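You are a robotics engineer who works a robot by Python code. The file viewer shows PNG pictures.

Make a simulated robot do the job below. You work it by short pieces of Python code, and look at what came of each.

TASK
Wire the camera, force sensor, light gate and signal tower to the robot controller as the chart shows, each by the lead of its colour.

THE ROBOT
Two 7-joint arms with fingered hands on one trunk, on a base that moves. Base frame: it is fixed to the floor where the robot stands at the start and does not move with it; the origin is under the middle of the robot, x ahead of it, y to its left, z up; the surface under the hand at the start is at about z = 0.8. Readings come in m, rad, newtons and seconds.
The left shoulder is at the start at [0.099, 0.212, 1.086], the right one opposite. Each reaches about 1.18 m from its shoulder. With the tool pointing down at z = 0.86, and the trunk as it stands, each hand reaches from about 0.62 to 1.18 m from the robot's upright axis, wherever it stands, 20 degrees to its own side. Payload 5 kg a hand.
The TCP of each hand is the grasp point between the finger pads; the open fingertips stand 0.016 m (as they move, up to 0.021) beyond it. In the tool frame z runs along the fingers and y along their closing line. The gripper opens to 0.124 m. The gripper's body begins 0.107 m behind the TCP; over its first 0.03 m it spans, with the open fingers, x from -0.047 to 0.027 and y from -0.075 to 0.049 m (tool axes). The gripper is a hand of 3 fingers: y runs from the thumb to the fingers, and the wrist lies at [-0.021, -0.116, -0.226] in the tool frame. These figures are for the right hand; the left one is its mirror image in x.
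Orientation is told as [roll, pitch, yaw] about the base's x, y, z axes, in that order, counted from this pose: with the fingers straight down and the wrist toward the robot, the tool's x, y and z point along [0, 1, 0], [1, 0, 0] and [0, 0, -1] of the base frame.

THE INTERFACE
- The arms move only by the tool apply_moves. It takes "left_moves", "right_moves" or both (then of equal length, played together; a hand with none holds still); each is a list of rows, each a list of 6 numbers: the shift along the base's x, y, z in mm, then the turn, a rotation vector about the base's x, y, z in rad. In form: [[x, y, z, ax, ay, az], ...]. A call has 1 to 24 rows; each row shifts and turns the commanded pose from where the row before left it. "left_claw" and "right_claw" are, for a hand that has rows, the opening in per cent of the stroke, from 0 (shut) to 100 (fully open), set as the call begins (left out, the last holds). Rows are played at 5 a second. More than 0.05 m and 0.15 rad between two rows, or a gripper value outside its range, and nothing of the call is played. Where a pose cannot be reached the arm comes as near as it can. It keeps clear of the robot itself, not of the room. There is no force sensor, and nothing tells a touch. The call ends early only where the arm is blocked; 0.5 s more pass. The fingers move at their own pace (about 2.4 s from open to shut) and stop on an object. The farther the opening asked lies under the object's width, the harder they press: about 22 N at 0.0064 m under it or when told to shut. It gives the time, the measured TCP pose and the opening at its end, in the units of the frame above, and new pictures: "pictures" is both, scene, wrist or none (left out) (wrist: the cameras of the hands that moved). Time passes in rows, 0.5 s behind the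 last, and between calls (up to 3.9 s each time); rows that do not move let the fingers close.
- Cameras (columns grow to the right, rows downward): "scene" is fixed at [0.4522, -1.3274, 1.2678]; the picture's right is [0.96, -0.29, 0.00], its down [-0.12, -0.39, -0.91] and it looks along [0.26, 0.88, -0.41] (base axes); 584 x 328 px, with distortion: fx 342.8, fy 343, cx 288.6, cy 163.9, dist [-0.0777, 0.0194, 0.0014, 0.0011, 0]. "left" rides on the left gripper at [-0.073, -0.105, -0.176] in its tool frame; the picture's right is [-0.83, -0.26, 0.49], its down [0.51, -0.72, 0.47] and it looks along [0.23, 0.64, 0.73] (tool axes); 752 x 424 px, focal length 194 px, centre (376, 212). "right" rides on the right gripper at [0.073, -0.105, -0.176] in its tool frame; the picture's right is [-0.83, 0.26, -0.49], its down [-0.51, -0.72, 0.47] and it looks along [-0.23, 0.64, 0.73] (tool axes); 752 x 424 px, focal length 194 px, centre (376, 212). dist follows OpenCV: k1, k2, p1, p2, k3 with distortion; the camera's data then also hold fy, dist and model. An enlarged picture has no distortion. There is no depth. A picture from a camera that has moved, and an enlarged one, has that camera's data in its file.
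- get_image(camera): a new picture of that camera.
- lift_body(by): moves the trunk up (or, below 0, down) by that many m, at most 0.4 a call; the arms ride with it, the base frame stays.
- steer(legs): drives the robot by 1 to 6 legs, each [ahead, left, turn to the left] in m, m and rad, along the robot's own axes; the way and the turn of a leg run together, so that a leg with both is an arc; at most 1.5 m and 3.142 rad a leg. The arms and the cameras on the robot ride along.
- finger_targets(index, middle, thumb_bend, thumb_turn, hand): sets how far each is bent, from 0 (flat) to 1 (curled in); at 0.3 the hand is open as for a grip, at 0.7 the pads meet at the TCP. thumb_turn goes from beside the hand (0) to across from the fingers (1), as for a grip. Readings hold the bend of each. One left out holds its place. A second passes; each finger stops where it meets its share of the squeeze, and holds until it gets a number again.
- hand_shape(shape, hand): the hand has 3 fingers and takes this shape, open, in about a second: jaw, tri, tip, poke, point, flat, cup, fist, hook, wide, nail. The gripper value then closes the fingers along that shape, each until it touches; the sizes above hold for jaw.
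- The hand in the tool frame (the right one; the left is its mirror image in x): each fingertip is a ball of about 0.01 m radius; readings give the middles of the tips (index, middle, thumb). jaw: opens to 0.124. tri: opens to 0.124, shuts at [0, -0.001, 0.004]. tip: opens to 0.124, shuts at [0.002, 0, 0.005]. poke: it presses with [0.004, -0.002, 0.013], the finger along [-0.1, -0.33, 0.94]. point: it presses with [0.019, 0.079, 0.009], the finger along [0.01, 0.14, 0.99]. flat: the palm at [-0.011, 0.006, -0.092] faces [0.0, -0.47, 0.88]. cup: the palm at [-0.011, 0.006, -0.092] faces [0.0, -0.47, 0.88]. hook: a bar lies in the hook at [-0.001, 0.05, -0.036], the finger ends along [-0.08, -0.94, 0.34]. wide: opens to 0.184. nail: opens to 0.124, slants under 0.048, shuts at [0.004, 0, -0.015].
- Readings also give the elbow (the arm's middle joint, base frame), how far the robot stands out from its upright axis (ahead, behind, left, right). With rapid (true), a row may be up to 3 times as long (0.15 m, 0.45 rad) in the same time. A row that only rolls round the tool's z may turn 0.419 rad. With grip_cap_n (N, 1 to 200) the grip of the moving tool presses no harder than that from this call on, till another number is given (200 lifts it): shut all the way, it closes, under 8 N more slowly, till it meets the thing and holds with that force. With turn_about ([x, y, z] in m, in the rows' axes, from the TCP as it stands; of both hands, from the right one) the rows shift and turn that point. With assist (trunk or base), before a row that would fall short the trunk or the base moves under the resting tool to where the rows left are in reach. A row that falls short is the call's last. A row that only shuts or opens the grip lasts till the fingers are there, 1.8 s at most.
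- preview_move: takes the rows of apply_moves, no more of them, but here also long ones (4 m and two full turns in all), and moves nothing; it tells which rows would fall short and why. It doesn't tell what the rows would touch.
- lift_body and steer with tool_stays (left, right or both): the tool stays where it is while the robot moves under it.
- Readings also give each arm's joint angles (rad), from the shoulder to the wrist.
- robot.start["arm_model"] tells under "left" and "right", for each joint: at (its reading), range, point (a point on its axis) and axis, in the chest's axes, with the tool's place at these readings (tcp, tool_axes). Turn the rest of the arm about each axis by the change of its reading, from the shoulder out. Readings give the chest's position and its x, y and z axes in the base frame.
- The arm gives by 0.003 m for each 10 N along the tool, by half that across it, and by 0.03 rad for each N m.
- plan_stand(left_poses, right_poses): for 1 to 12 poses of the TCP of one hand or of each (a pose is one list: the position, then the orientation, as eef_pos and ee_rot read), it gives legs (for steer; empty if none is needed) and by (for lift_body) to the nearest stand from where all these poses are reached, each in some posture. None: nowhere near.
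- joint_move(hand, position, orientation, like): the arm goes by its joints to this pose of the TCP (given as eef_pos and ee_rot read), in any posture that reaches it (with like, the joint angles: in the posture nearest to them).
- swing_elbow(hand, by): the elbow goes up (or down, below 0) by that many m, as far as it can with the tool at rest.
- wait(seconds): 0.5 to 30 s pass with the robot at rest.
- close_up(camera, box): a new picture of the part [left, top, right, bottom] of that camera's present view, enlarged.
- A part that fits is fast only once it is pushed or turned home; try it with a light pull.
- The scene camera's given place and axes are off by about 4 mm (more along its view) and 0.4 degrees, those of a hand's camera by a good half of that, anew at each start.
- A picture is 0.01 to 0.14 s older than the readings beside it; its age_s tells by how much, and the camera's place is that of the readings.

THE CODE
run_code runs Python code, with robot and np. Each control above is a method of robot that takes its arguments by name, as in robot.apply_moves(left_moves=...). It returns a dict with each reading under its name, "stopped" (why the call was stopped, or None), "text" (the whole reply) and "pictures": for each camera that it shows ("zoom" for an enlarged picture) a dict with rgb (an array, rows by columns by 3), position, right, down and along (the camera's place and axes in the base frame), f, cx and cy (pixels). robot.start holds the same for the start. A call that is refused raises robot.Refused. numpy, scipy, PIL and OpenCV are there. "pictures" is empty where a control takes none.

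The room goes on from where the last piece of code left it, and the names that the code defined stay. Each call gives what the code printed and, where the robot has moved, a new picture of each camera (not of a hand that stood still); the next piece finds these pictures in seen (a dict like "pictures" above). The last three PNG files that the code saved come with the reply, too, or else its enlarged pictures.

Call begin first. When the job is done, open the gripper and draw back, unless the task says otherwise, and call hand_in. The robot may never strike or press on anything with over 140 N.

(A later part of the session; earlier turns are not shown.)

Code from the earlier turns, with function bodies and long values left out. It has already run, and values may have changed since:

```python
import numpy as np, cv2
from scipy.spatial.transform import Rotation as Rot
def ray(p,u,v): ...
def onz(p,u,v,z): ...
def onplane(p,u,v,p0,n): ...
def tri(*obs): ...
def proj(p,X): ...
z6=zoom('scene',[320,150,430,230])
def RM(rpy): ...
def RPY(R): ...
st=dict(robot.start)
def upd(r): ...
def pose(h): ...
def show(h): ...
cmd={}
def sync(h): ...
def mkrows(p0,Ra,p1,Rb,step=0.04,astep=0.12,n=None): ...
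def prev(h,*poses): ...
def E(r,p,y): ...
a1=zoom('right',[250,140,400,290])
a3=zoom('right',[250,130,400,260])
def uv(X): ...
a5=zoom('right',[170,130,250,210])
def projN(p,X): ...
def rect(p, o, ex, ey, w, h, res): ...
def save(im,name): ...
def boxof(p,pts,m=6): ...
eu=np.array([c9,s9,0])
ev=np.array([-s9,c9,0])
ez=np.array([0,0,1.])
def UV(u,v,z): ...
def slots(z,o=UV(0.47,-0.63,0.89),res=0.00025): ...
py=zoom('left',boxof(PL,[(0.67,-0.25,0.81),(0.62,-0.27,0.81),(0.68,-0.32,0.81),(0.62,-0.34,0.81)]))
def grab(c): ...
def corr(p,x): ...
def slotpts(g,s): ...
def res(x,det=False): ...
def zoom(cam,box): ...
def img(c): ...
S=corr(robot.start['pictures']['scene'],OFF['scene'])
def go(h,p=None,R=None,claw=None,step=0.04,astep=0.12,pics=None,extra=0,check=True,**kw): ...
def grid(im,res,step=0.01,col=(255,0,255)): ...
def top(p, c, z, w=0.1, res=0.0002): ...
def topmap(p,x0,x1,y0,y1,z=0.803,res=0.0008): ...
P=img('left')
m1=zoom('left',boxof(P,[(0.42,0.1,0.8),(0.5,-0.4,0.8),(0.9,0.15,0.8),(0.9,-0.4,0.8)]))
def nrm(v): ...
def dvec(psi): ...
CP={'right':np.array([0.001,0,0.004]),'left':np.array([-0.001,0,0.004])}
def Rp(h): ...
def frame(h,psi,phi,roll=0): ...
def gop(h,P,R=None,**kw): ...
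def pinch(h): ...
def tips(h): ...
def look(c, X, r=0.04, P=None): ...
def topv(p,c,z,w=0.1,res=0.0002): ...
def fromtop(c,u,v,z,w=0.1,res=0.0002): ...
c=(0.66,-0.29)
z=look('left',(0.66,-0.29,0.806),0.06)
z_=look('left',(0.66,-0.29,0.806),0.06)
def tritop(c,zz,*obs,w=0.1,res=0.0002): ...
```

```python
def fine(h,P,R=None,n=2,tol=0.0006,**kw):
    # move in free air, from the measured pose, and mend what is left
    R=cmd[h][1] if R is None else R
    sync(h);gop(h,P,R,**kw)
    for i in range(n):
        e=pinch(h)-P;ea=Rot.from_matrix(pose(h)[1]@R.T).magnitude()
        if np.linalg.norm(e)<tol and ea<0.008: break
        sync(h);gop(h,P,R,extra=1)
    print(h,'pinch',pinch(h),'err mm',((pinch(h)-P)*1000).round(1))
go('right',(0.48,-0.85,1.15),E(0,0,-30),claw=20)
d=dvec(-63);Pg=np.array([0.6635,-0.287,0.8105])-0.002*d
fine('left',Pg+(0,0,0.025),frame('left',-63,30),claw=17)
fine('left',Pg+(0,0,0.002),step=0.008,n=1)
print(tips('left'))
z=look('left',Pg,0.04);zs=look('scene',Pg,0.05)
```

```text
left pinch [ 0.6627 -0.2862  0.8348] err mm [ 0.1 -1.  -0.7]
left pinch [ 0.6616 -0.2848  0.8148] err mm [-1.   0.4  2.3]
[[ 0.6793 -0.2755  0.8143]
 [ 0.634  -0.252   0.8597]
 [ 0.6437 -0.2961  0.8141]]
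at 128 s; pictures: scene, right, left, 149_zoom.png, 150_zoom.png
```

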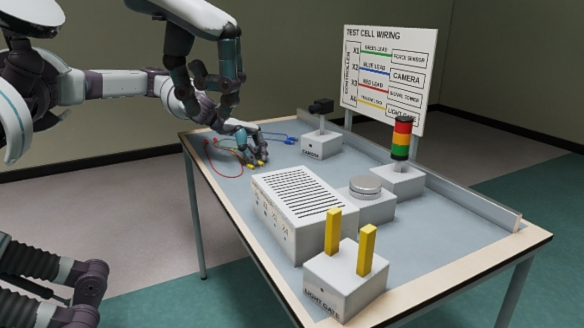

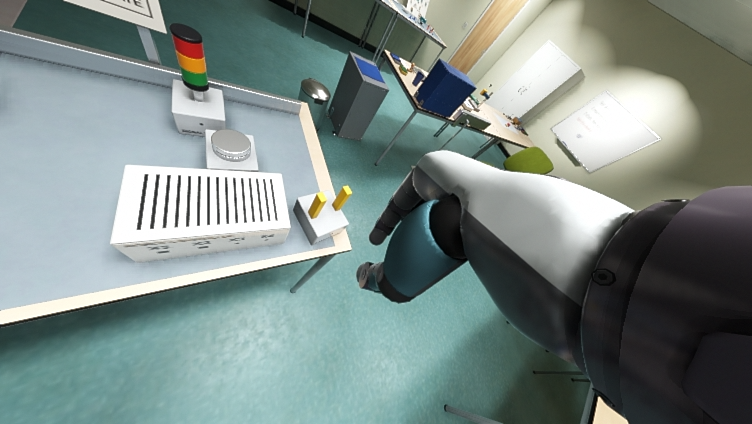

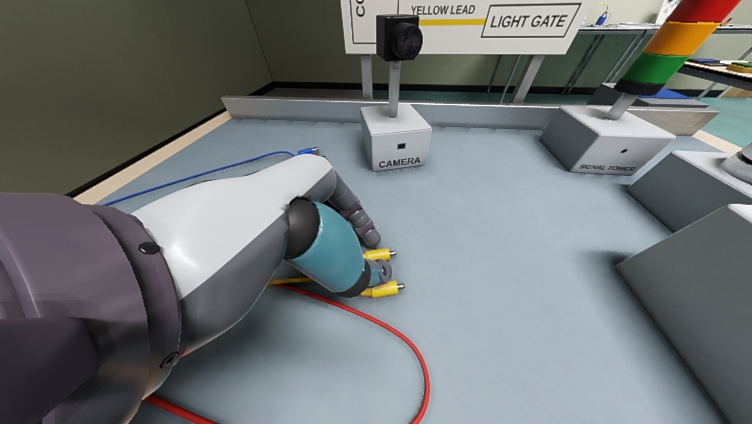

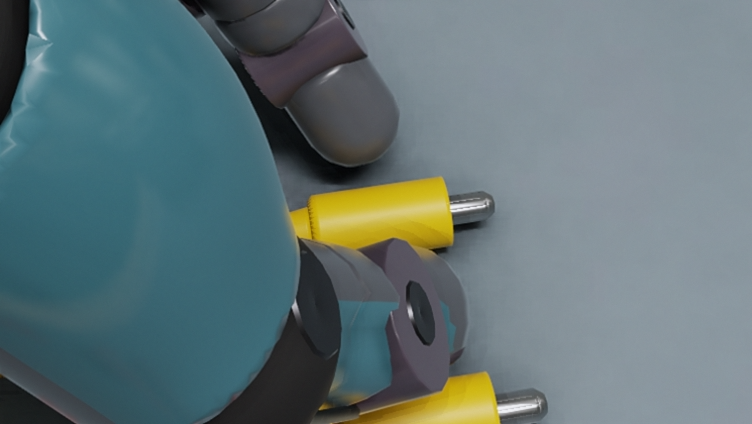

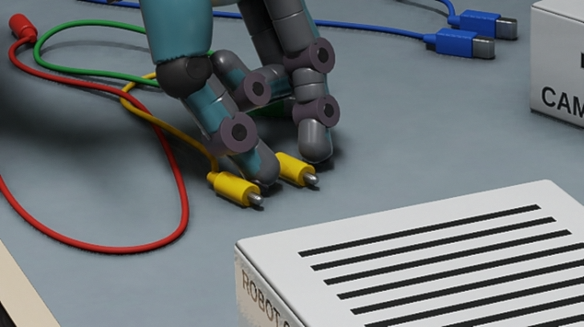

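```python
upd(robot.wait(seconds=0.5));print(pinch('left'))
def nudge(h,dv,n=1,extra=1,**kw):
    p,R=cmd[h];dv=np.array(dv,float)
    r=upd(robot.apply_moves(**{h+'_moves':[list(map(float,np.r_[dv*1000/n,0,0,0]))]*n+[[0.]*6]*extra},**kw));cmd[h]=(p+dv,R);return r
nudge('left',(0,0,0.004));print('up',pinch('left'),tips('left')[[0,2],2])
for i in range(7):
    nudge('left',(0,0,-0.001));print(i,pinch('left'),tips('left')[[0,2],2],st['left_fingertips'][0],st['left_fingertips'][2])
```

```text
[ 0.6619 -0.285   0.8149]
up [ 0.6614 -0.2849  0.8165] [0.816  0.8142]
0 [ 0.6618 -0.2862  0.8149] [0.8144 0.8136] [-0.0019, 0.0199, 0.0058] [0.0016, -0.0226, 0.0033]
1 [ 0.6616 -0.2842  0.8136] [0.813  0.8125] [-0.0019, 0.0199, 0.0058] [-0.0004, -0.0218, 0.0043]
2 [ 0.6618 -0.2841  0.8136] [0.813  0.8125] [-0.0019, 0.0199, 0.0058] [-0.0004, -0.0218, 0.0043]
3 [ 0.6617 -0.2841  0.8134] [0.8129 0.8123] [-0.0019, 0.0199, 0.0058] [-0.0004, -0.0218, 0.0043]
4 [ 0.6612 -0.2838  0.8137] [0.8131 0.8131] [-0.0019, 0.0199, 0.0058] [-0.0011, -0.022, 0.0043]
5 [ 0.6613 -0.2842  0.8131] [0.8125 0.8136] [-0.0019, 0.0199, 0.0058] [-0.0012, -0.0202, 0.0031]
6 [ 0.6611 -0.2843  0.8133] [0.8127 0.8124] [-0.0019, 0.0199, 0.0058] [0.0003, -0.02, 0.0038]
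at 135 s; pictures: scene
```

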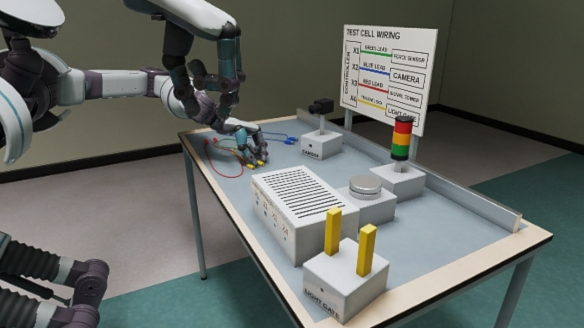

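```python
nudge('left',(0,0,0.002))
nudge('left',(0,0,0),extra=4,left_claw=0);print(pinch('left'),st['left_gripper_width'],st['left_fingertips'])
z=look('left',pinch('left'),0.04)
nudge('left',(0,0,0.03),n=4);print(pinch('left'),st['left_gripper_width'],st['left_fingertips'])
z=look('left',pinch('left'),0.04);zs=look('scene',pinch('left'),0.05)
```

```text
[ 0.661  -0.286   0.8136] 0.005 [[-0.0027, 0.0111, 0.0051], [0.013, -0.004, -0.0603], [-0.0015, -0.0138, 0.0039]]
[ 0.6622 -0.2855  0.8405] 0.0 [[-0.0068, 0.006, 0.0053], [0.0132, -0.0054, -0.0604], [-0.001, -0.0071, 0.0026]]
at 139 s; pictures: scene, left, 165_zoom.png, 168_zoom.png, 169_zoom.png
```

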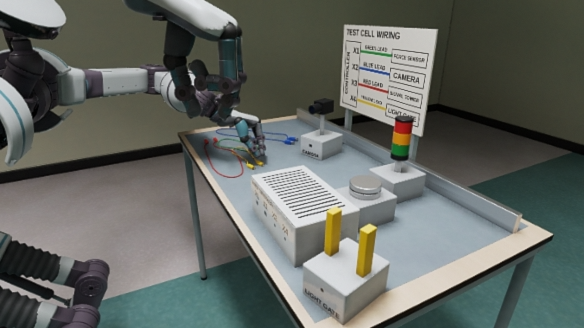

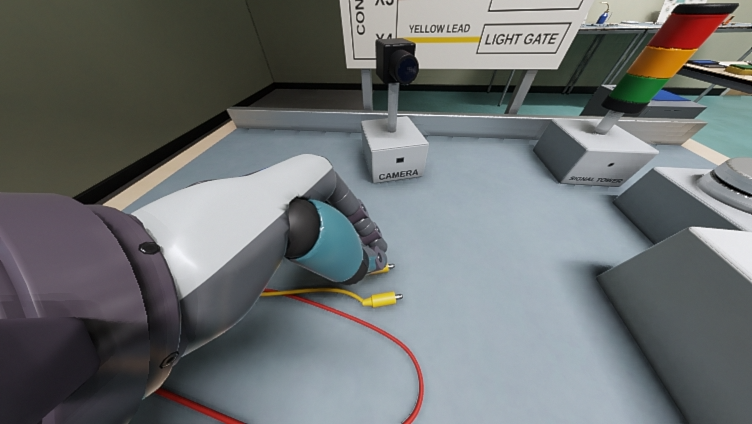

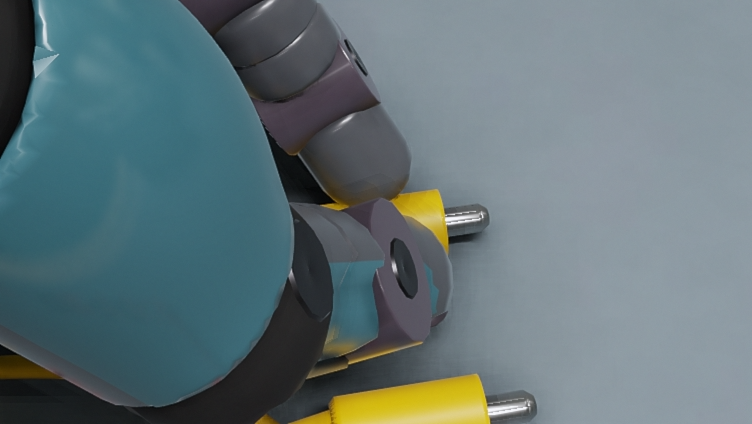

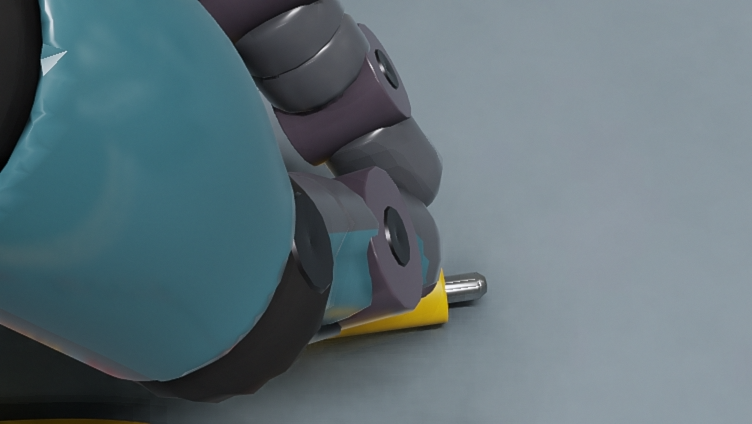

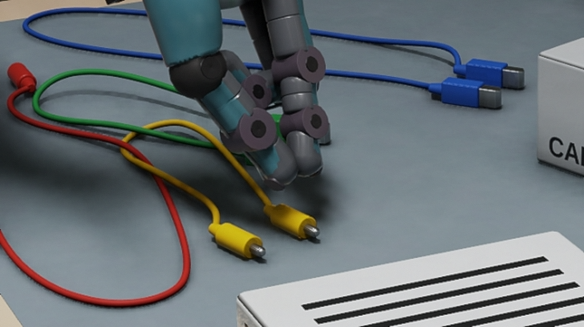

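```python
sync('left')
gop('left',(0.69,-0.22,0.88),frame('left',-63,10),claw=17,extra=1)
z=look('left',(0.66,-0.29,0.806),0.06)
save(topv(z,c,0.8065),'t.png')
```

```text
at 140 s; pictures: scene, left, t.png
```

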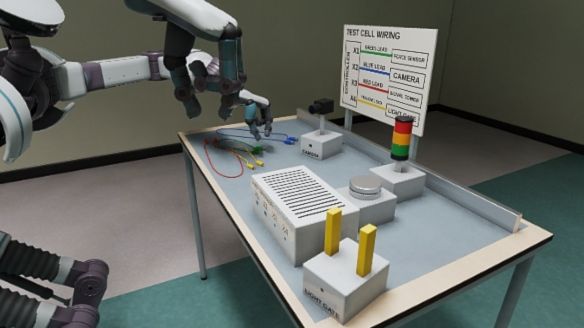

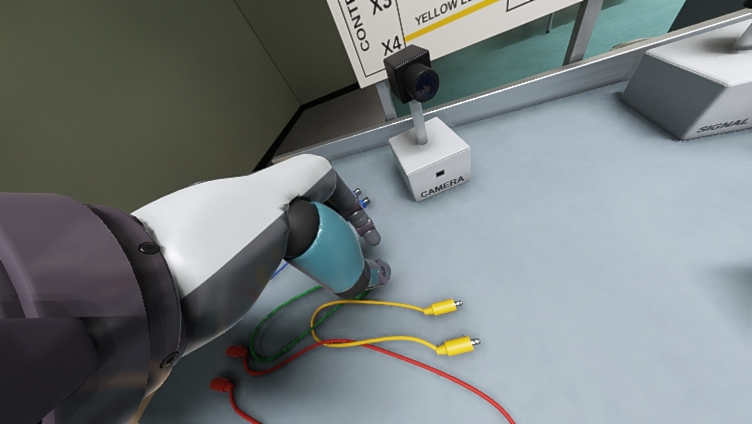

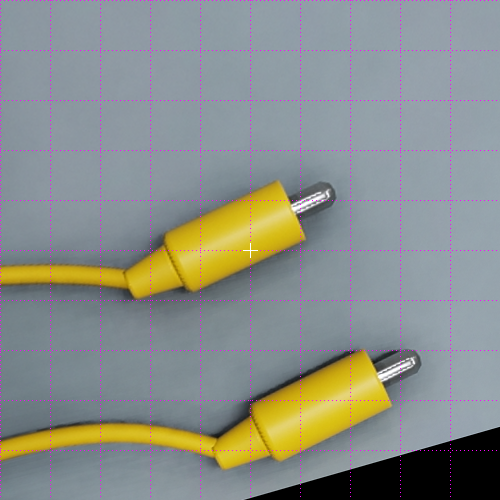

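```python
d=dvec(-63);Pg=np.array([0.6626,-0.287,0.8105])
fine('left',Pg+(0,0,0.02),frame('left',-63,0),claw=16)
nudge('left',(0,0,-0.016),n=3);print(pinch('left'),tips('left')[[0,2]])
for i in range(3):
    nudge('left',(0,0,-0.0015));print(i,pinch('left'),tips('left')[[0,2],2])
nudge('left',(0,0,0),extra=6,left_claw=0,grip_cap_n=5);print(pinch('left'),st['left_gripper_width'],st['left_fingertips'])
z=look('left',pinch('left'),0.04)
nudge('left',(0,0,0.024),n=4);print(pinch('left'),st['left_gripper_width'],st['left_fingertips'])
z=look('left',pinch('left'),0.04);zs=look('scene',pinch('left'),0.05)
```

```text
left pinch [ 0.663  -0.2872  0.8309] err mm [ 0.4 -0.2  0.4]
[ 0.6629 -0.2871  0.8127] [[ 0.6802 -0.2785  0.8132]
 [ 0.6441 -0.2972  0.813 ]]
0 [ 0.6628 -0.2873  0.8126] [0.8131 0.8129]
1 [ 0.6625 -0.2882  0.8153] [0.8158 0.8136]
2 [ 0.6623 -0.2878  0.8148] [0.8153 0.8131]
[ 0.6621 -0.288   0.8144] 0.0017 [[-0.0031, 0.0101, 0.0058], [0.013, -0.0044, -0.0679], [-0.0004, -0.0146, 0.0038]]
[ 0.6616 -0.2876  0.833 ] 0.0 [[-0.0049, 0.0066, 0.0046], [0.0129, -0.0037, -0.0686], [0.0001, -0.0107, 0.0033]]
at 149 s; pictures: scene, left, 186_zoom.png, 189_zoom.png, 190_zoom.png
```

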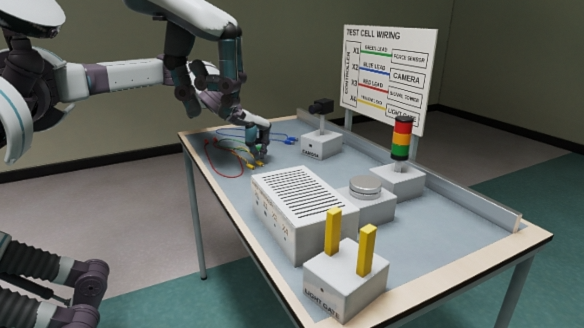

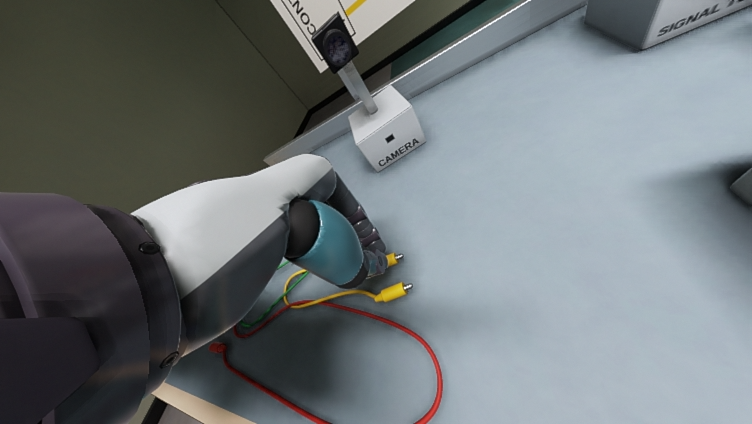

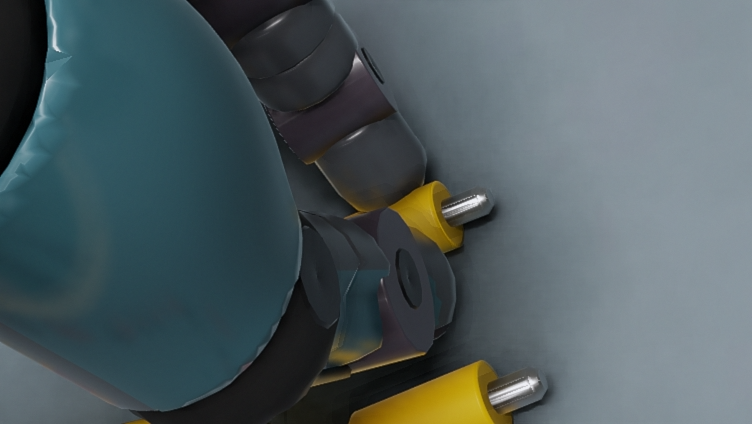

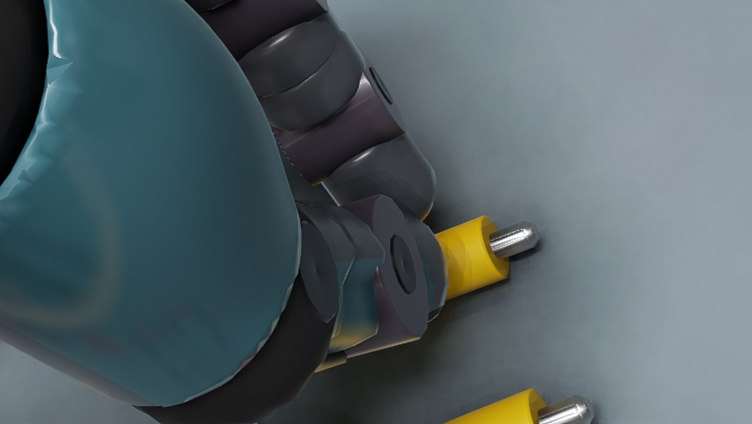

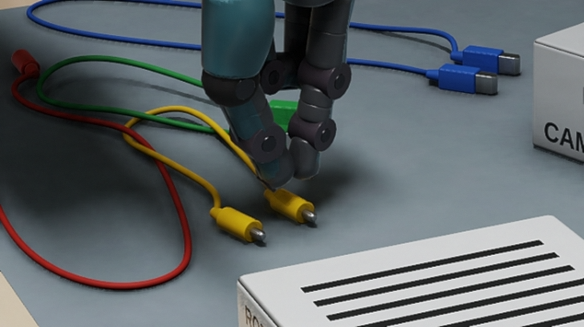

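```python
sync('left')
nudge('left',(0,0,0),extra=2,left_claw=16)
fine('left',np.array([0.6615,-0.2855,0.8145]),step=0.008,n=1)
gop('left',np.array([0.6615,-0.2855,0.8145])+0.042*dvec(35),step=0.006,extra=1)
nudge('left',-0.003*dvec(35));nudge('left',(0,0,0.05),n=4)
sync('left');gop('left',(0.72,-0.20,0.88),frame('left',-63,10),extra=1)
z=look('left',(0.68,-0.27,0.806),0.08);c=(0.68,-0.27)
save(topv(z,c,0.8065,0.16),'t.png')
```

```text
left pinch [ 0.6616 -0.2842  0.8142] err mm [ 0.1  1.3 -0.3]
at 157 s; pictures: scene, left, t.png
```

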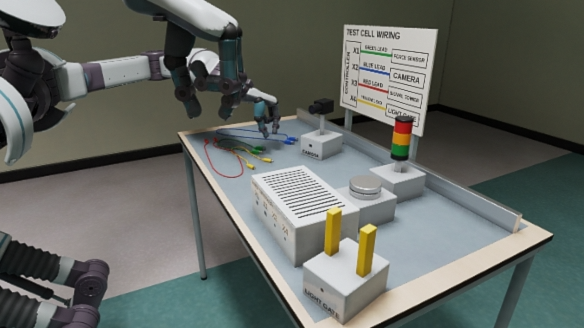

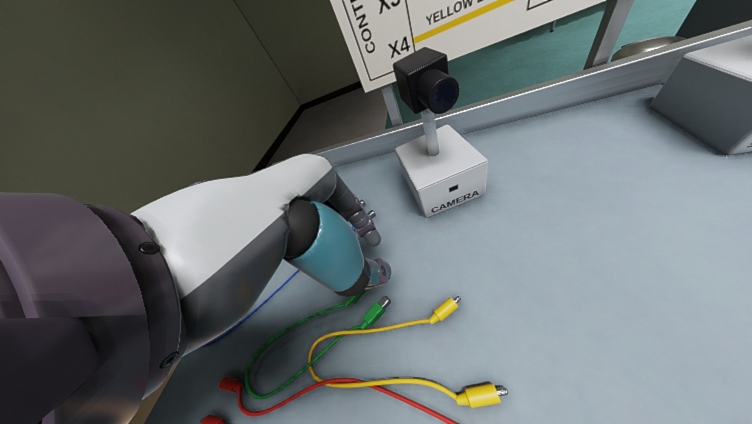

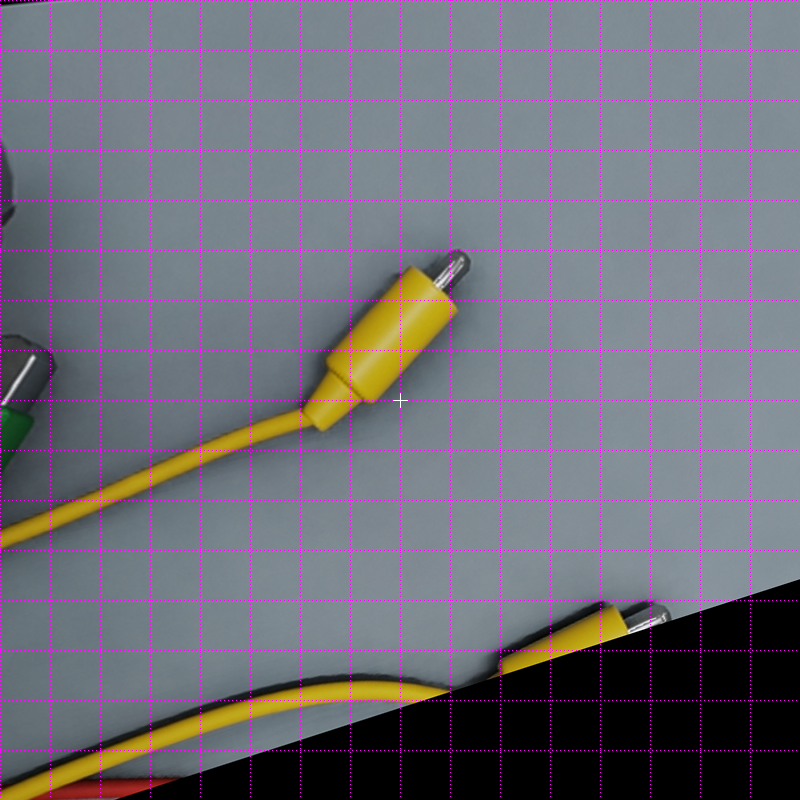

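```python
CPS={'tip':np.array([0.001,0,0.004]),'nail':np.array([0.004,0,-0.015])}
DY={'tip':[0.0023,0.0357,0.0026],'nail':[0.0022,0.036,0.0]}
SH={}
def setshape(h,s,claw=None):
    upd(robot.hand_shape(shape=s,hand=h));SH[h]=s
    CP[h]=CPS[s]*([1,1,1] if h=='right' else [-1,1,1])
    if claw is not None: nudge(h,(0,0,0),extra=2,**{h+'_claw':claw})
SH={'left':'tip','right':'tip'}
def Rp(h):
    y=nrm(np.array(DY[SH[h]])*([1,1,1] if h=='right' else [-1,1,1]));x=nrm(np.cross(y,[0,0,1]));return np.array([x,y,np.cross(x,y)]).T
setshape('left','nail',19)
print(st['left_fingertips'],st['left_gripper_width'])
Pg=np.array([0.693,-0.2684,0.811])-0.003*dvec(-42.5)
fine('left',Pg+(0,0,0.02),frame('left',-42.5,0))
nudge('left',(0,0,-0.016),n=3);print(pinch('left'),tips('left')[[0,2]])
for i in range(4):
    nudge('left',(0,0,-0.0015));print(i,pinch('left'),tips('left')[[0,2],2])
z=look('left',pinch('left'),0.04);zs=look('scene',pinch('left'),0.05)
```

```text
[[-0.005, 0.022, -0.0146], [0.0131, -0.0051, -0.0565], [-0.0027, -0.0232, -0.0172]] 0.0237
  track err mm [-2.9 -0.3 -0.8] deg [ 0.  -0.1 -0. ]
left pinch [ 0.6912 -0.2671  0.832 ] err mm [ 0.4 -0.8  1. ]
[ 0.6916 -0.2671  0.816 ] [[ 0.7063 -0.2507  0.8156]
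 [ 0.6771 -0.2842  0.8174]]
0 [ 0.6925 -0.2668  0.8147] [0.8143 0.8161]
1 [ 0.6925 -0.2675  0.8139] [0.8135 0.8153]
2 [ 0.6925 -0.267   0.8113] [0.8109 0.8127]
3 [ 0.6924 -0.2666  0.811 ] [0.8098 0.8124]
at 167 s; pictures: scene, left, 216_zoom.png, 217_zoom.png
```

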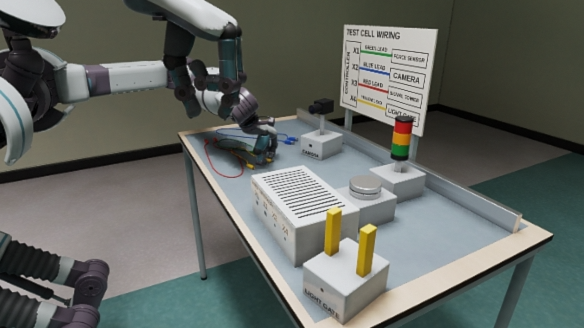

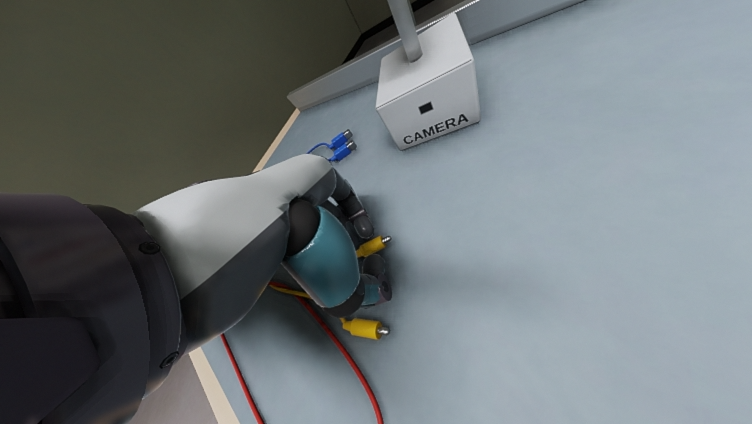

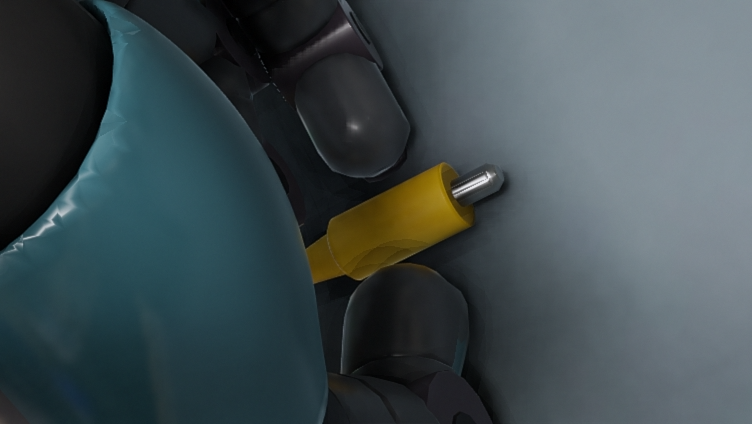

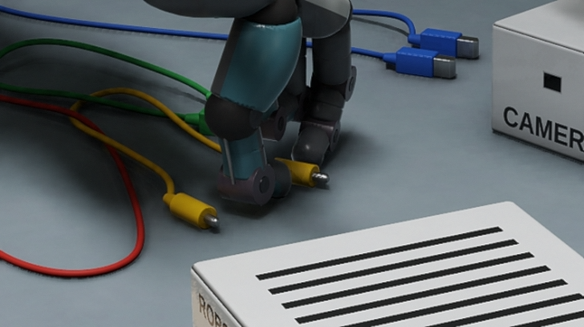

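```python
nudge('left',(0,0,-0.001));print(pinch('left'),tips('left')[[0,2],2])
nudge('left',(0,0,0),extra=6,left_claw=0,grip_cap_n=5);print(pinch('left'),st['left_gripper_width'],st['left_fingertips'])
z=look('left',pinch('left'),0.04)
nudge('left',(0,0,0.032),n=4);print(pinch('left'),st['left_gripper_width'],st['left_fingertips'])
z=look('left',pinch('left'),0.04);zs=look('scene',pinch('left'),0.05)
```

```text
[ 0.6927 -0.2666  0.8098] [0.8098 0.8111]
[ 0.6929 -0.2663  0.8095] 0.008 [[-0.0067, 0.0127, -0.0154], [0.0128, -0.0046, -0.0667], [-0.003, -0.0157, -0.0168]]
[ 0.6926 -0.2674  0.8408] 0.0067 [[-0.0067, 0.0127, -0.0154], [0.0131, -0.003, -0.0697], [-0.003, -0.0157, -0.0168]]
at 171 s; pictures: scene, left, 222_zoom.png, 225_zoom.png, 226_zoom.png
```

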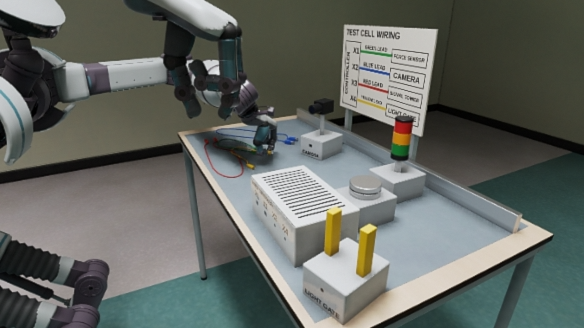

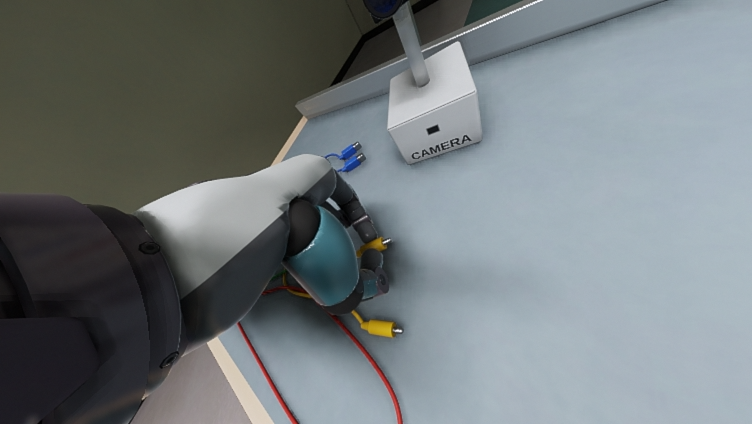

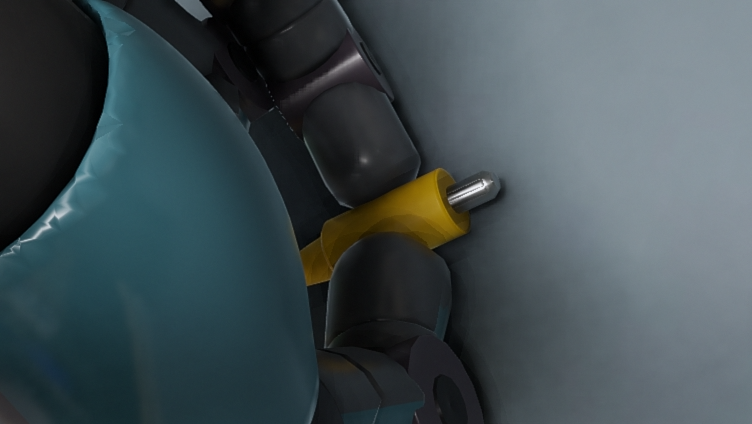

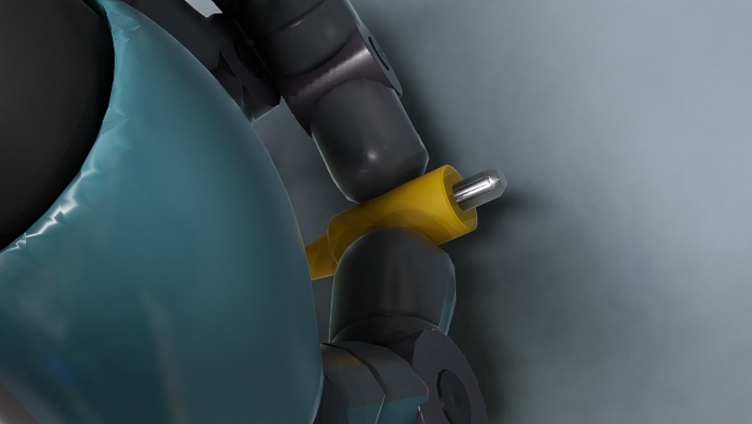

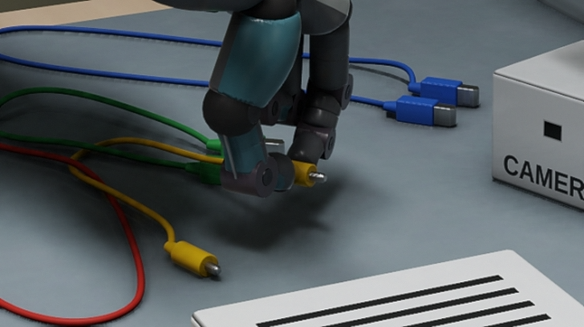

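```python
nudge('left',(0,0,0),extra=4,left_claw=0,grip_cap_n=15);print(pinch('left'),st['left_gripper_width'],st['left_fingertips'])
z=look('left',pinch('left'),0.04)
sync('left')
gop('left',(0.705,-0.235,0.865),frame('left',-35,0),step=0.012)
gop('left',(0.735,-0.195,0.865),frame('left',-32,0),step=0.012)
gop('left',(0.752,-0.212,0.835),frame('left',-32,0),step=0.012)
print(st['left_gripper_width'])
zs=look('scene',(0.68,-0.17,0.81),0.09)
```

```text
[ 0.6927 -0.2677  0.8412] 0.0057 [[-0.0067, 0.0108, -0.0144], [0.0127, -0.0027, -0.0704], [-0.0022, -0.0151, -0.0174]]
0.0055
at 176 s; pictures: scene, left, 230_zoom.png, 237_zoom.png
```

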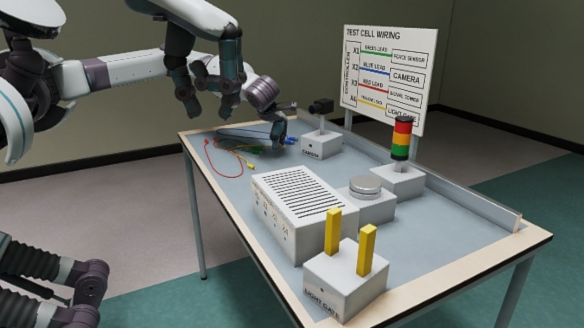

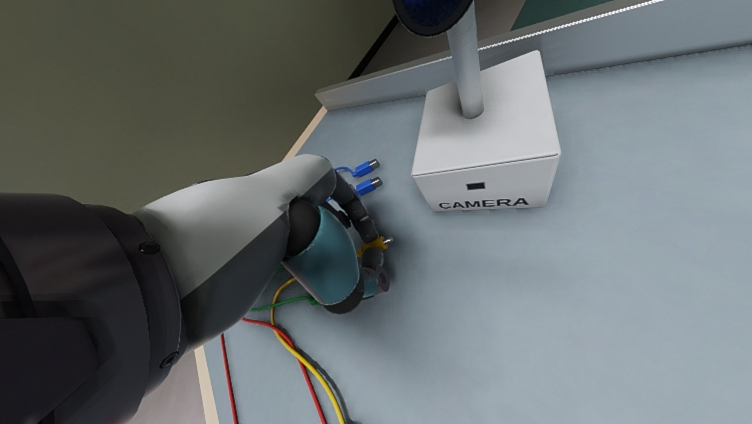

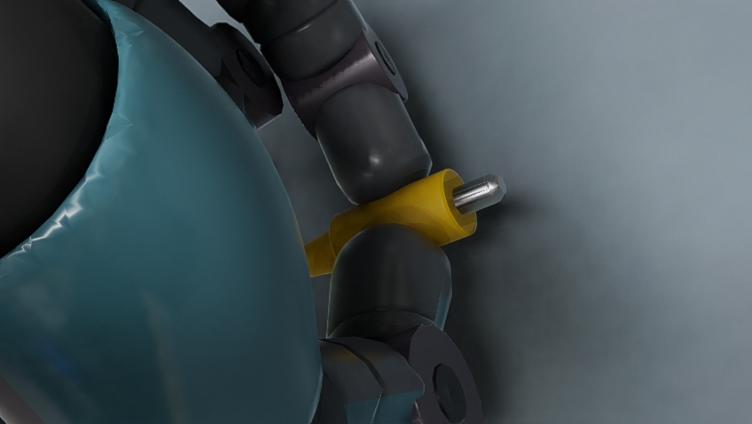

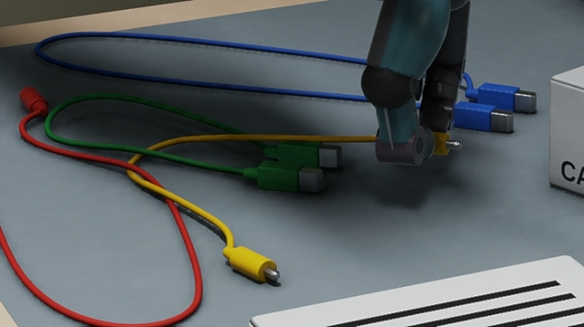

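```python
gop('left',(0.752,-0.212,0.8125),step=0.006,extra=1)
nudge('left',(0,0,0),extra=3,left_claw=19)
nudge('left',(0,0,0.06),n=5)
sync('left');gop('left',(0.68,-0.20,0.92),frame('left',-63,10),extra=1)
P=img('left');save(topmap(P,0.45,0.9,-0.45,0.1),'map.png')
c=(0.63,-0.30);z=look('left',(*c,0.806),0.05)
save(topv(z,c,0.8065),'t.png')
```

```text
at 183 s; pictures: scene, left, map.png, t.png
```

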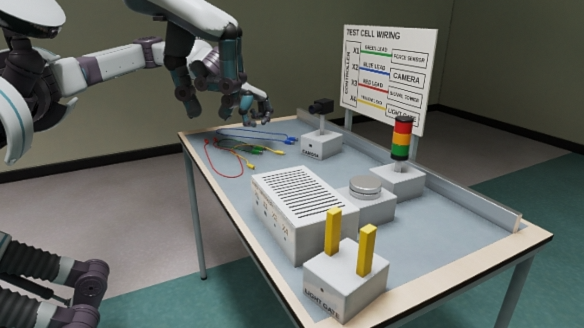

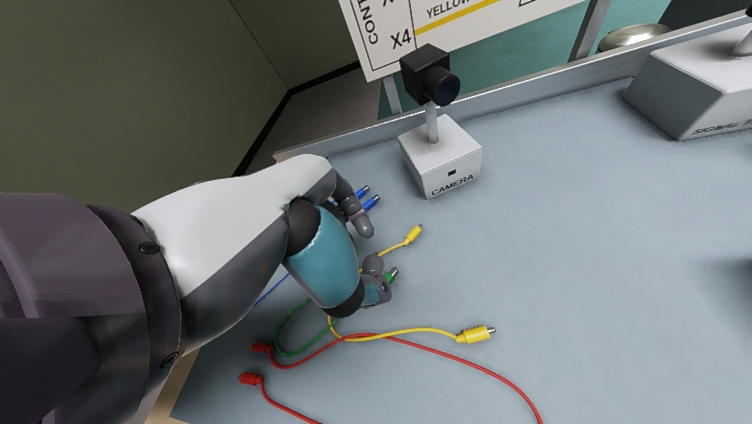

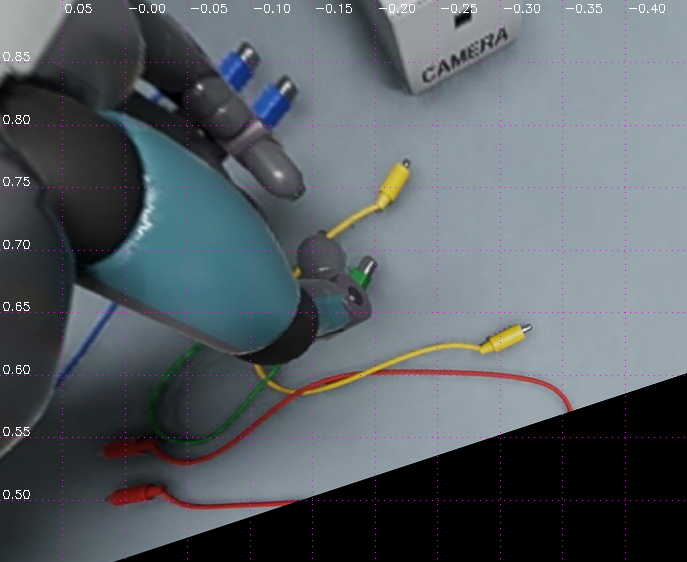

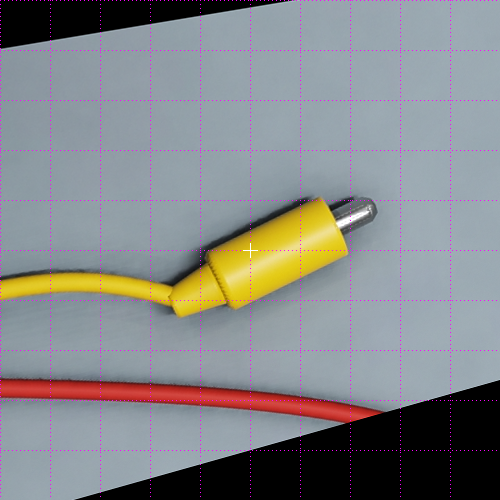

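```python
def pick(h,C,psi,phi,back=0.003,claw=19,cap=5,z0=0.8105,lift=0.03,roll=0,side=0):
    Pg=np.array([C[0],C[1],z0])-back*dvec(psi)+side*dvec(psi+90)
    R=frame(h,psi,phi,roll)
    sync(h);gop(h,Pg+(0,0,0.05),R,claw=claw)
    fine(h,Pg+(0,0,0.014),R,step=0.015)
    e=Pg-pinch(h);nudge(h,(e[0],e[1],e[2]+0.003),n=2);print(pinch(h),tips(h)[[0,2],2])
    for i in range(3):
        nudge(h,(0,0,-0.0015));print(i,pinch(h),tips(h)[[0,2],2])
    nudge(h,(0,0,0),extra=6,**{h+'_claw':0},grip_cap_n=cap);print('shut',pinch(h),st[h+'_gripper_width'],st[h+'_fingertips'][0],st[h+'_fingertips'][2])
    if lift:
        nudge(h,(0,0,lift),n=max(1,int(lift/0.008)));print('lifted',pinch(h),st[h+'_gripper_width'],st[h+'_fingertips'][0],st[h+'_fingertips'][2])
pick('left',(0.6292,-0.3052),-63,25)
z=look('left',pinch('left'),0.04);zs=look('scene',pinch('left'),0.05)
```

```text
left pinch [ 0.6279 -0.3035  0.8243] err mm [ 0.1 -1.  -0.2]
[ 0.6273 -0.3017  0.8123] [0.8109 0.8128]
0 [ 0.6279 -0.3011  0.8118] [0.8104 0.8123]
1 [ 0.6283 -0.3013  0.8113] [0.8099 0.8118]
2 [ 0.6282 -0.3016  0.8108] [0.8104 0.8131]
shut [ 0.6272 -0.3018  0.8107] 0.0072 [-0.0063, 0.0115, -0.0156] [-0.0027, -0.0166, -0.017]
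lifted [ 0.6267 -0.3014  0.8378] 0.0052 [-0.0061, 0.011, -0.0143] [-0.0025, -0.0167, -0.0158]
at 192 s; pictures: scene, left, 262_zoom.png, 263_zoom.png
```

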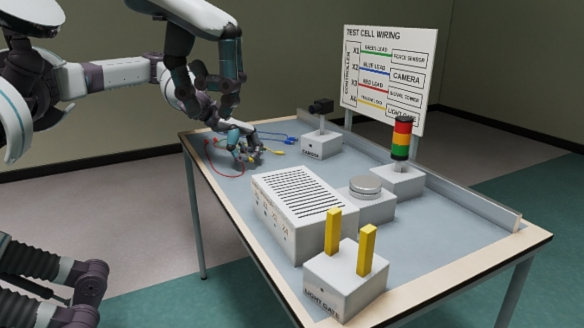

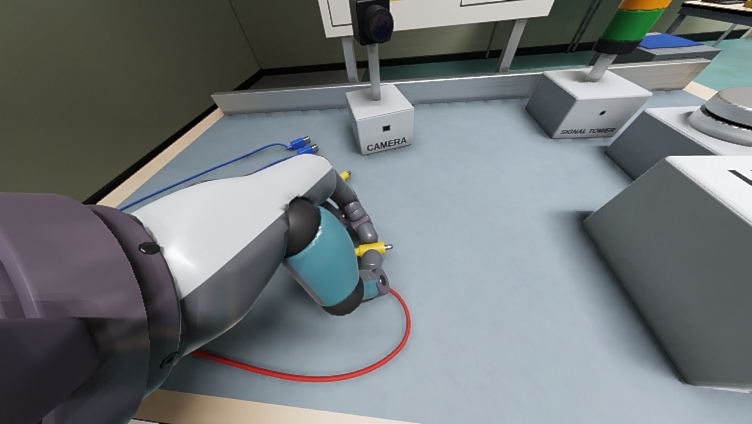

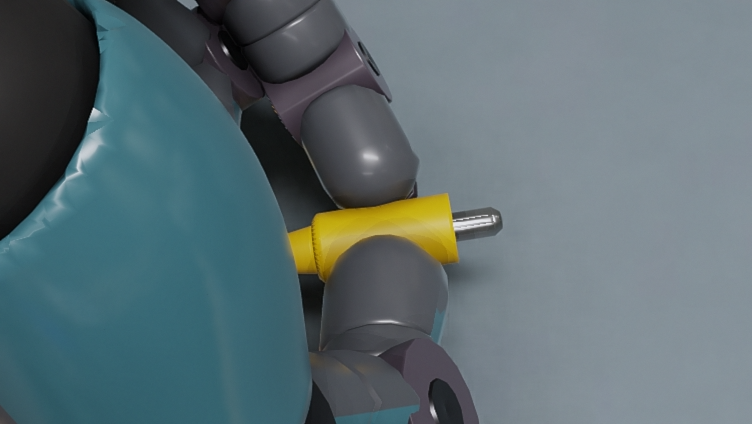

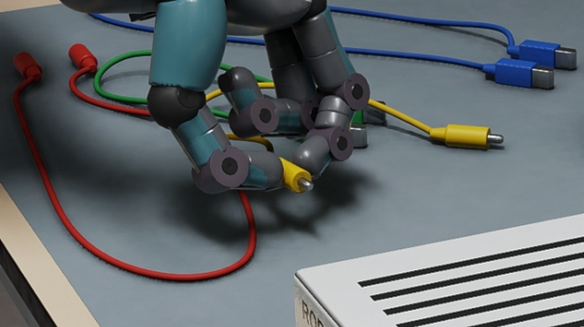

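```python
nudge('left',(0,0,0),extra=4,left_claw=0,grip_cap_n=20);print(pinch('left'),st['left_gripper_width'],st['left_fingertips'])
upd(robot.wait(seconds=4))
z=look('left',pinch('left'),0.04)
sync('left')
gop('left',(0.565,-0.295,0.84),frame('left',-75,25),step=0.012)
gop('left',(0.562,-0.295,0.816),step=0.008,extra=1)
z=look('left',pinch('left'),0.04)
nudge('left',(0,0,0),extra=3,left_claw=19)
nudge('left',(0,0,0.06),n=5)
sync('left');gop('left',(0.66,0.05,1.04),frame('left',-100,0),extra=1)
P=img('left');m=zoom('left',boxof(P,[(0.45,0.05,0.8),(0.5,-0.36,0.8),(0.88,0.0,0.8),(0.88,-0.3,0.8)]));save(topmap(m,0.42,0.9,-0.45,0.2),'map.png')
```

```text
[ 0.6268 -0.3016  0.8377] 0.0051 [[-0.0061, 0.011, -0.0143], [0.0136, -0.003, -0.0709], [-0.0036, -0.016, -0.0158]]
  track err mm [2.3 1.7 1.3] deg [-0.  -0.3  0.3]
at 206 s; pictures: scene, left, map.png
```

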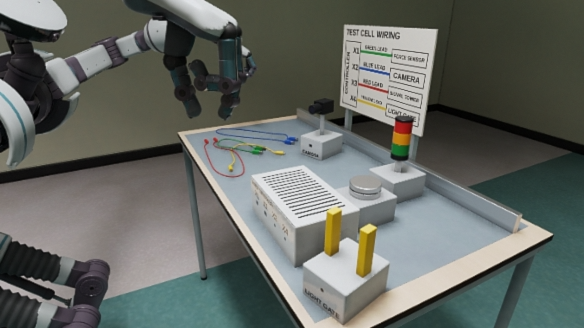

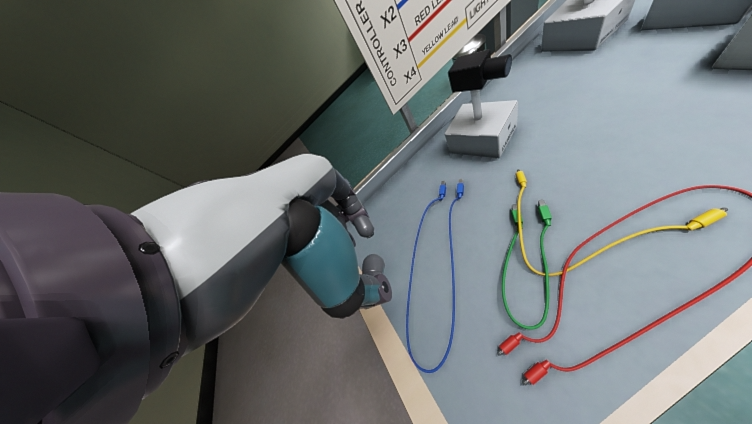

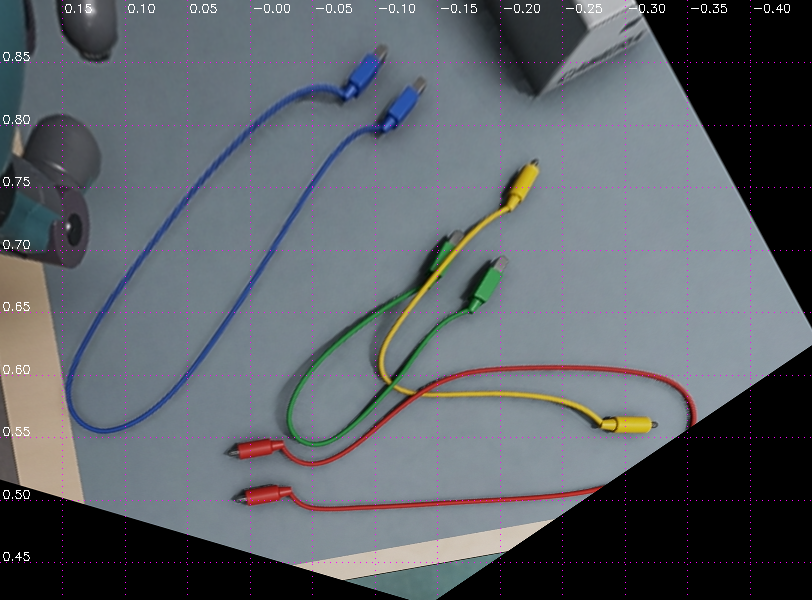

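```python
setshape('right','tip',0)
sync('right');go('right',(0.72,-0.88,1.15),E(0,0,-15),extra=2)
P=img('right')
D1=zoom('right',boxof(P,[(0.75,-0.5,0.87),(1.08,-0.5,0.87),(1.08,-0.75,0.87),(0.78,-0.75,0.87)]))
go('right',(0.80,-0.62,1.17),E(0,0,-60),extra=2)
P=img('right')
D2=zoom('right',boxof(P,[(0.75,-0.5,0.87),(1.08,-0.5,0.87),(1.08,-0.75,0.87),(0.78,-0.75,0.87)]))
def topuv(p,u0,u1,v0,v1,z,res=0.0005):
    im=rect(p,UV(u1,v1,z),-ev,-eu,v1-v0,u1-u0,res).copy()
    for x in np.arange(np.ceil(u0*50)/50,u1,0.02):
        k=int((u1-x)/res)
        if 0<=k<im.shape[0]: im[k,::6]=(255,0,255);cv2.putText(im,'%.2f'%x,(2,k-2),0,0.35,(255,0,0),1)
    for y in np.arange(np.ceil(v0*50)/50,v1,0.02):
        k=int((v1-y)/res)
        if 0<=k<im.shape[1]: im[::6,k]=(255,0,255);cv2.putText(im,'%.2f'%-y,(k+2,12),0,0.35,(255,0,0),1)
    return im
save(np.hstack([topuv(D,0.62,0.98,-0.9,-0.64,0.87) for D in(D1,D2)]),'map.png')
```

```text
Traceback (most recent call last):
  File "code34", line 6, in <module>
    go('right',(0.80,-0.62,1.17),E(0,0,-60),extra=2)
    ~~^^^^^^^^^^^^^^^^^^^^^^^^^^^^^^^^^^^^^^^^^^^^^^
  File "code17", line 8, in go
    if 'every row is in reach' not in t: raise RuntimeError(t)
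                                         ^^^^^^^^^^^^^^^^^^^^^
RuntimeError: right hand would fall short: row 6 (row 6: joint 2 at its end (1 is at the shoulder); short by 0.016 m and 0.052 rad; another posture of the arm reaches the last pose; with assist the robot looks for a place from which the rows are in reach)
right fingertips at the last pose, as now bent (base frame): [[0.806, -0.624, 1.165], [0.788, -0.624, 1.227], [0.794, -0.614, 1.166]]
at 214 s; pictures: scene, right, 287_zoom.png
```

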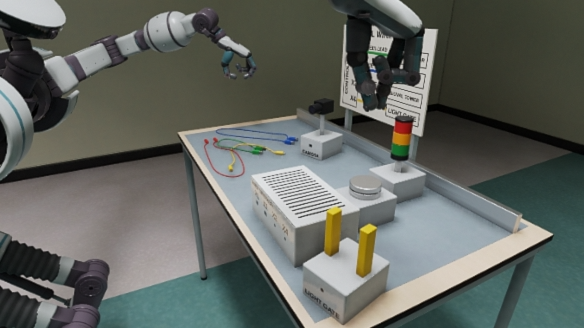

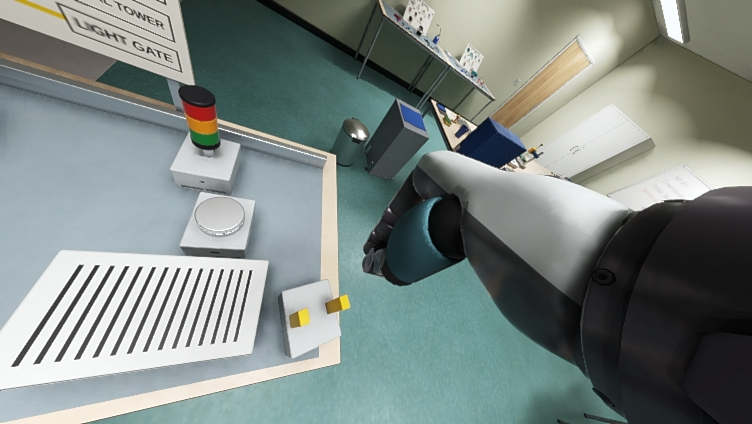

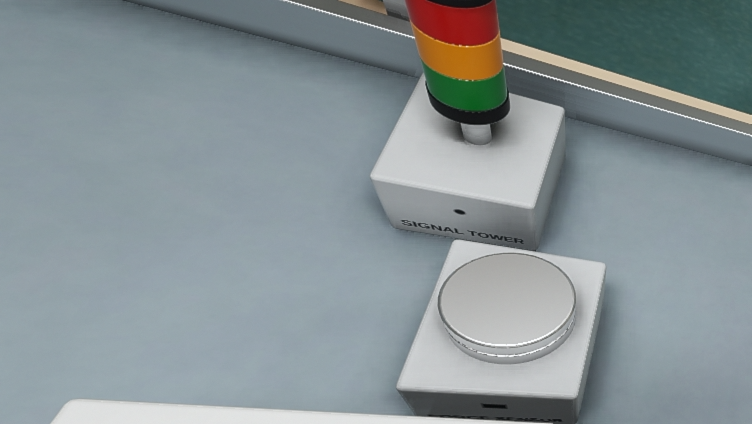

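```python
def topuv(p,u0,u1,v0,v1,z,res=0.0005):
    im=rect(p,UV(u1,v1,z),-ev,-eu,v1-v0,u1-u0,res).copy()
    for x in np.arange(np.ceil(u0*50)/50,u1,0.02):
        k=int((u1-x)/res)
        if 0<=k<im.shape[0]: im[k,::6]=(255,0,255);cv2.putText(im,'%.2f'%x,(2,k-2),0,0.35,(255,0,0),1)
    for y in np.arange(np.ceil(v0*50)/50,v1,0.02):
        k=int((v1-y)/res)
        if 0<=k<im.shape[1]: im[::6,k]=(255,0,255);cv2.putText(im,'%.2f'%-y,(k+2,12),0,0.35,(255,0,0),1)
    return im
for n,obs in [('fs BL',[(a1,349,198),(a3,96,129),(D1,453,240)]),('fs BR',[(a1,455,183),(a3,212,32),(z6,380,185),(D1,606,263)]),('fs FL',[(a1,398,337),(a3,315,250),(D1,397,389)]),('tw FR',[(a1,376,149),(a3,66,39),(z6,365,135),(D1,533,208)]),('tw FL',[(a1,254,160),(z6,266,78),(D1,371,176)]),('tw sock',[(a1,315,171),(a5,376,202),(D1,460,212)]),('disc',[(a1,441,237),(z6,251,132),(D1,507,298),(a3,264,100)])]:
    X,e=tri(*obs);print(n,X,uv(X),e)
P=img('right')
save(topuv(P,0.42,1.1,-1.12,-0.6,0.80,0.0007),'map.png')
save(topuv(D1,0.62,0.98,-0.9,-0.64,0.87),'map2.png')
show('right');print(st['right_elbow'])
```

```text
fs BL [ 0.8844 -0.6161  0.8681] [ 0.7771 -0.7468  0.8681] [0.0015, 0.0018, 0.0022]
fs BR [ 0.901  -0.7128  0.8699] [ 0.7784 -0.8449  0.8699] [0.001, 0.0003, 0.0019, 0.002]
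fs FL [ 0.7693 -0.6372  0.8652] [ 0.6602 -0.7497  0.8652] [0.0014, 0.0013, 0.0015]
tw FR [ 0.9338 -0.6474  0.8671] [ 0.8211 -0.7855  0.8671] [0.0025, 0.0022, 0.0007, 0.0025]
tw FL [ 0.918  -0.5496  0.8654] [ 0.8207 -0.6864  0.8654] [0.0012, 0.0014, 0.0021]
tw sock [ 0.9236 -0.5997  0.8435] [ 0.8184 -0.7368  0.8435] [0.0017, 0.0019, 0.0019]
disc [ 0.8364 -0.673   0.8964] [ 0.7209 -0.7955  0.8964] [0.0009, 0.0008, 0.0021, 0.0021]
right pos [ 0.719  -0.8809  1.1492] rpy deg [ -0.1  -0.2 -15.1] w 0.0 q [0.298, 2.325, 0.326, 1.581, 1.904, -0.923, 0.642]
[0.165, -0.9477, 1.3909]
at 216 s; pictures: map.png, map2.png
```

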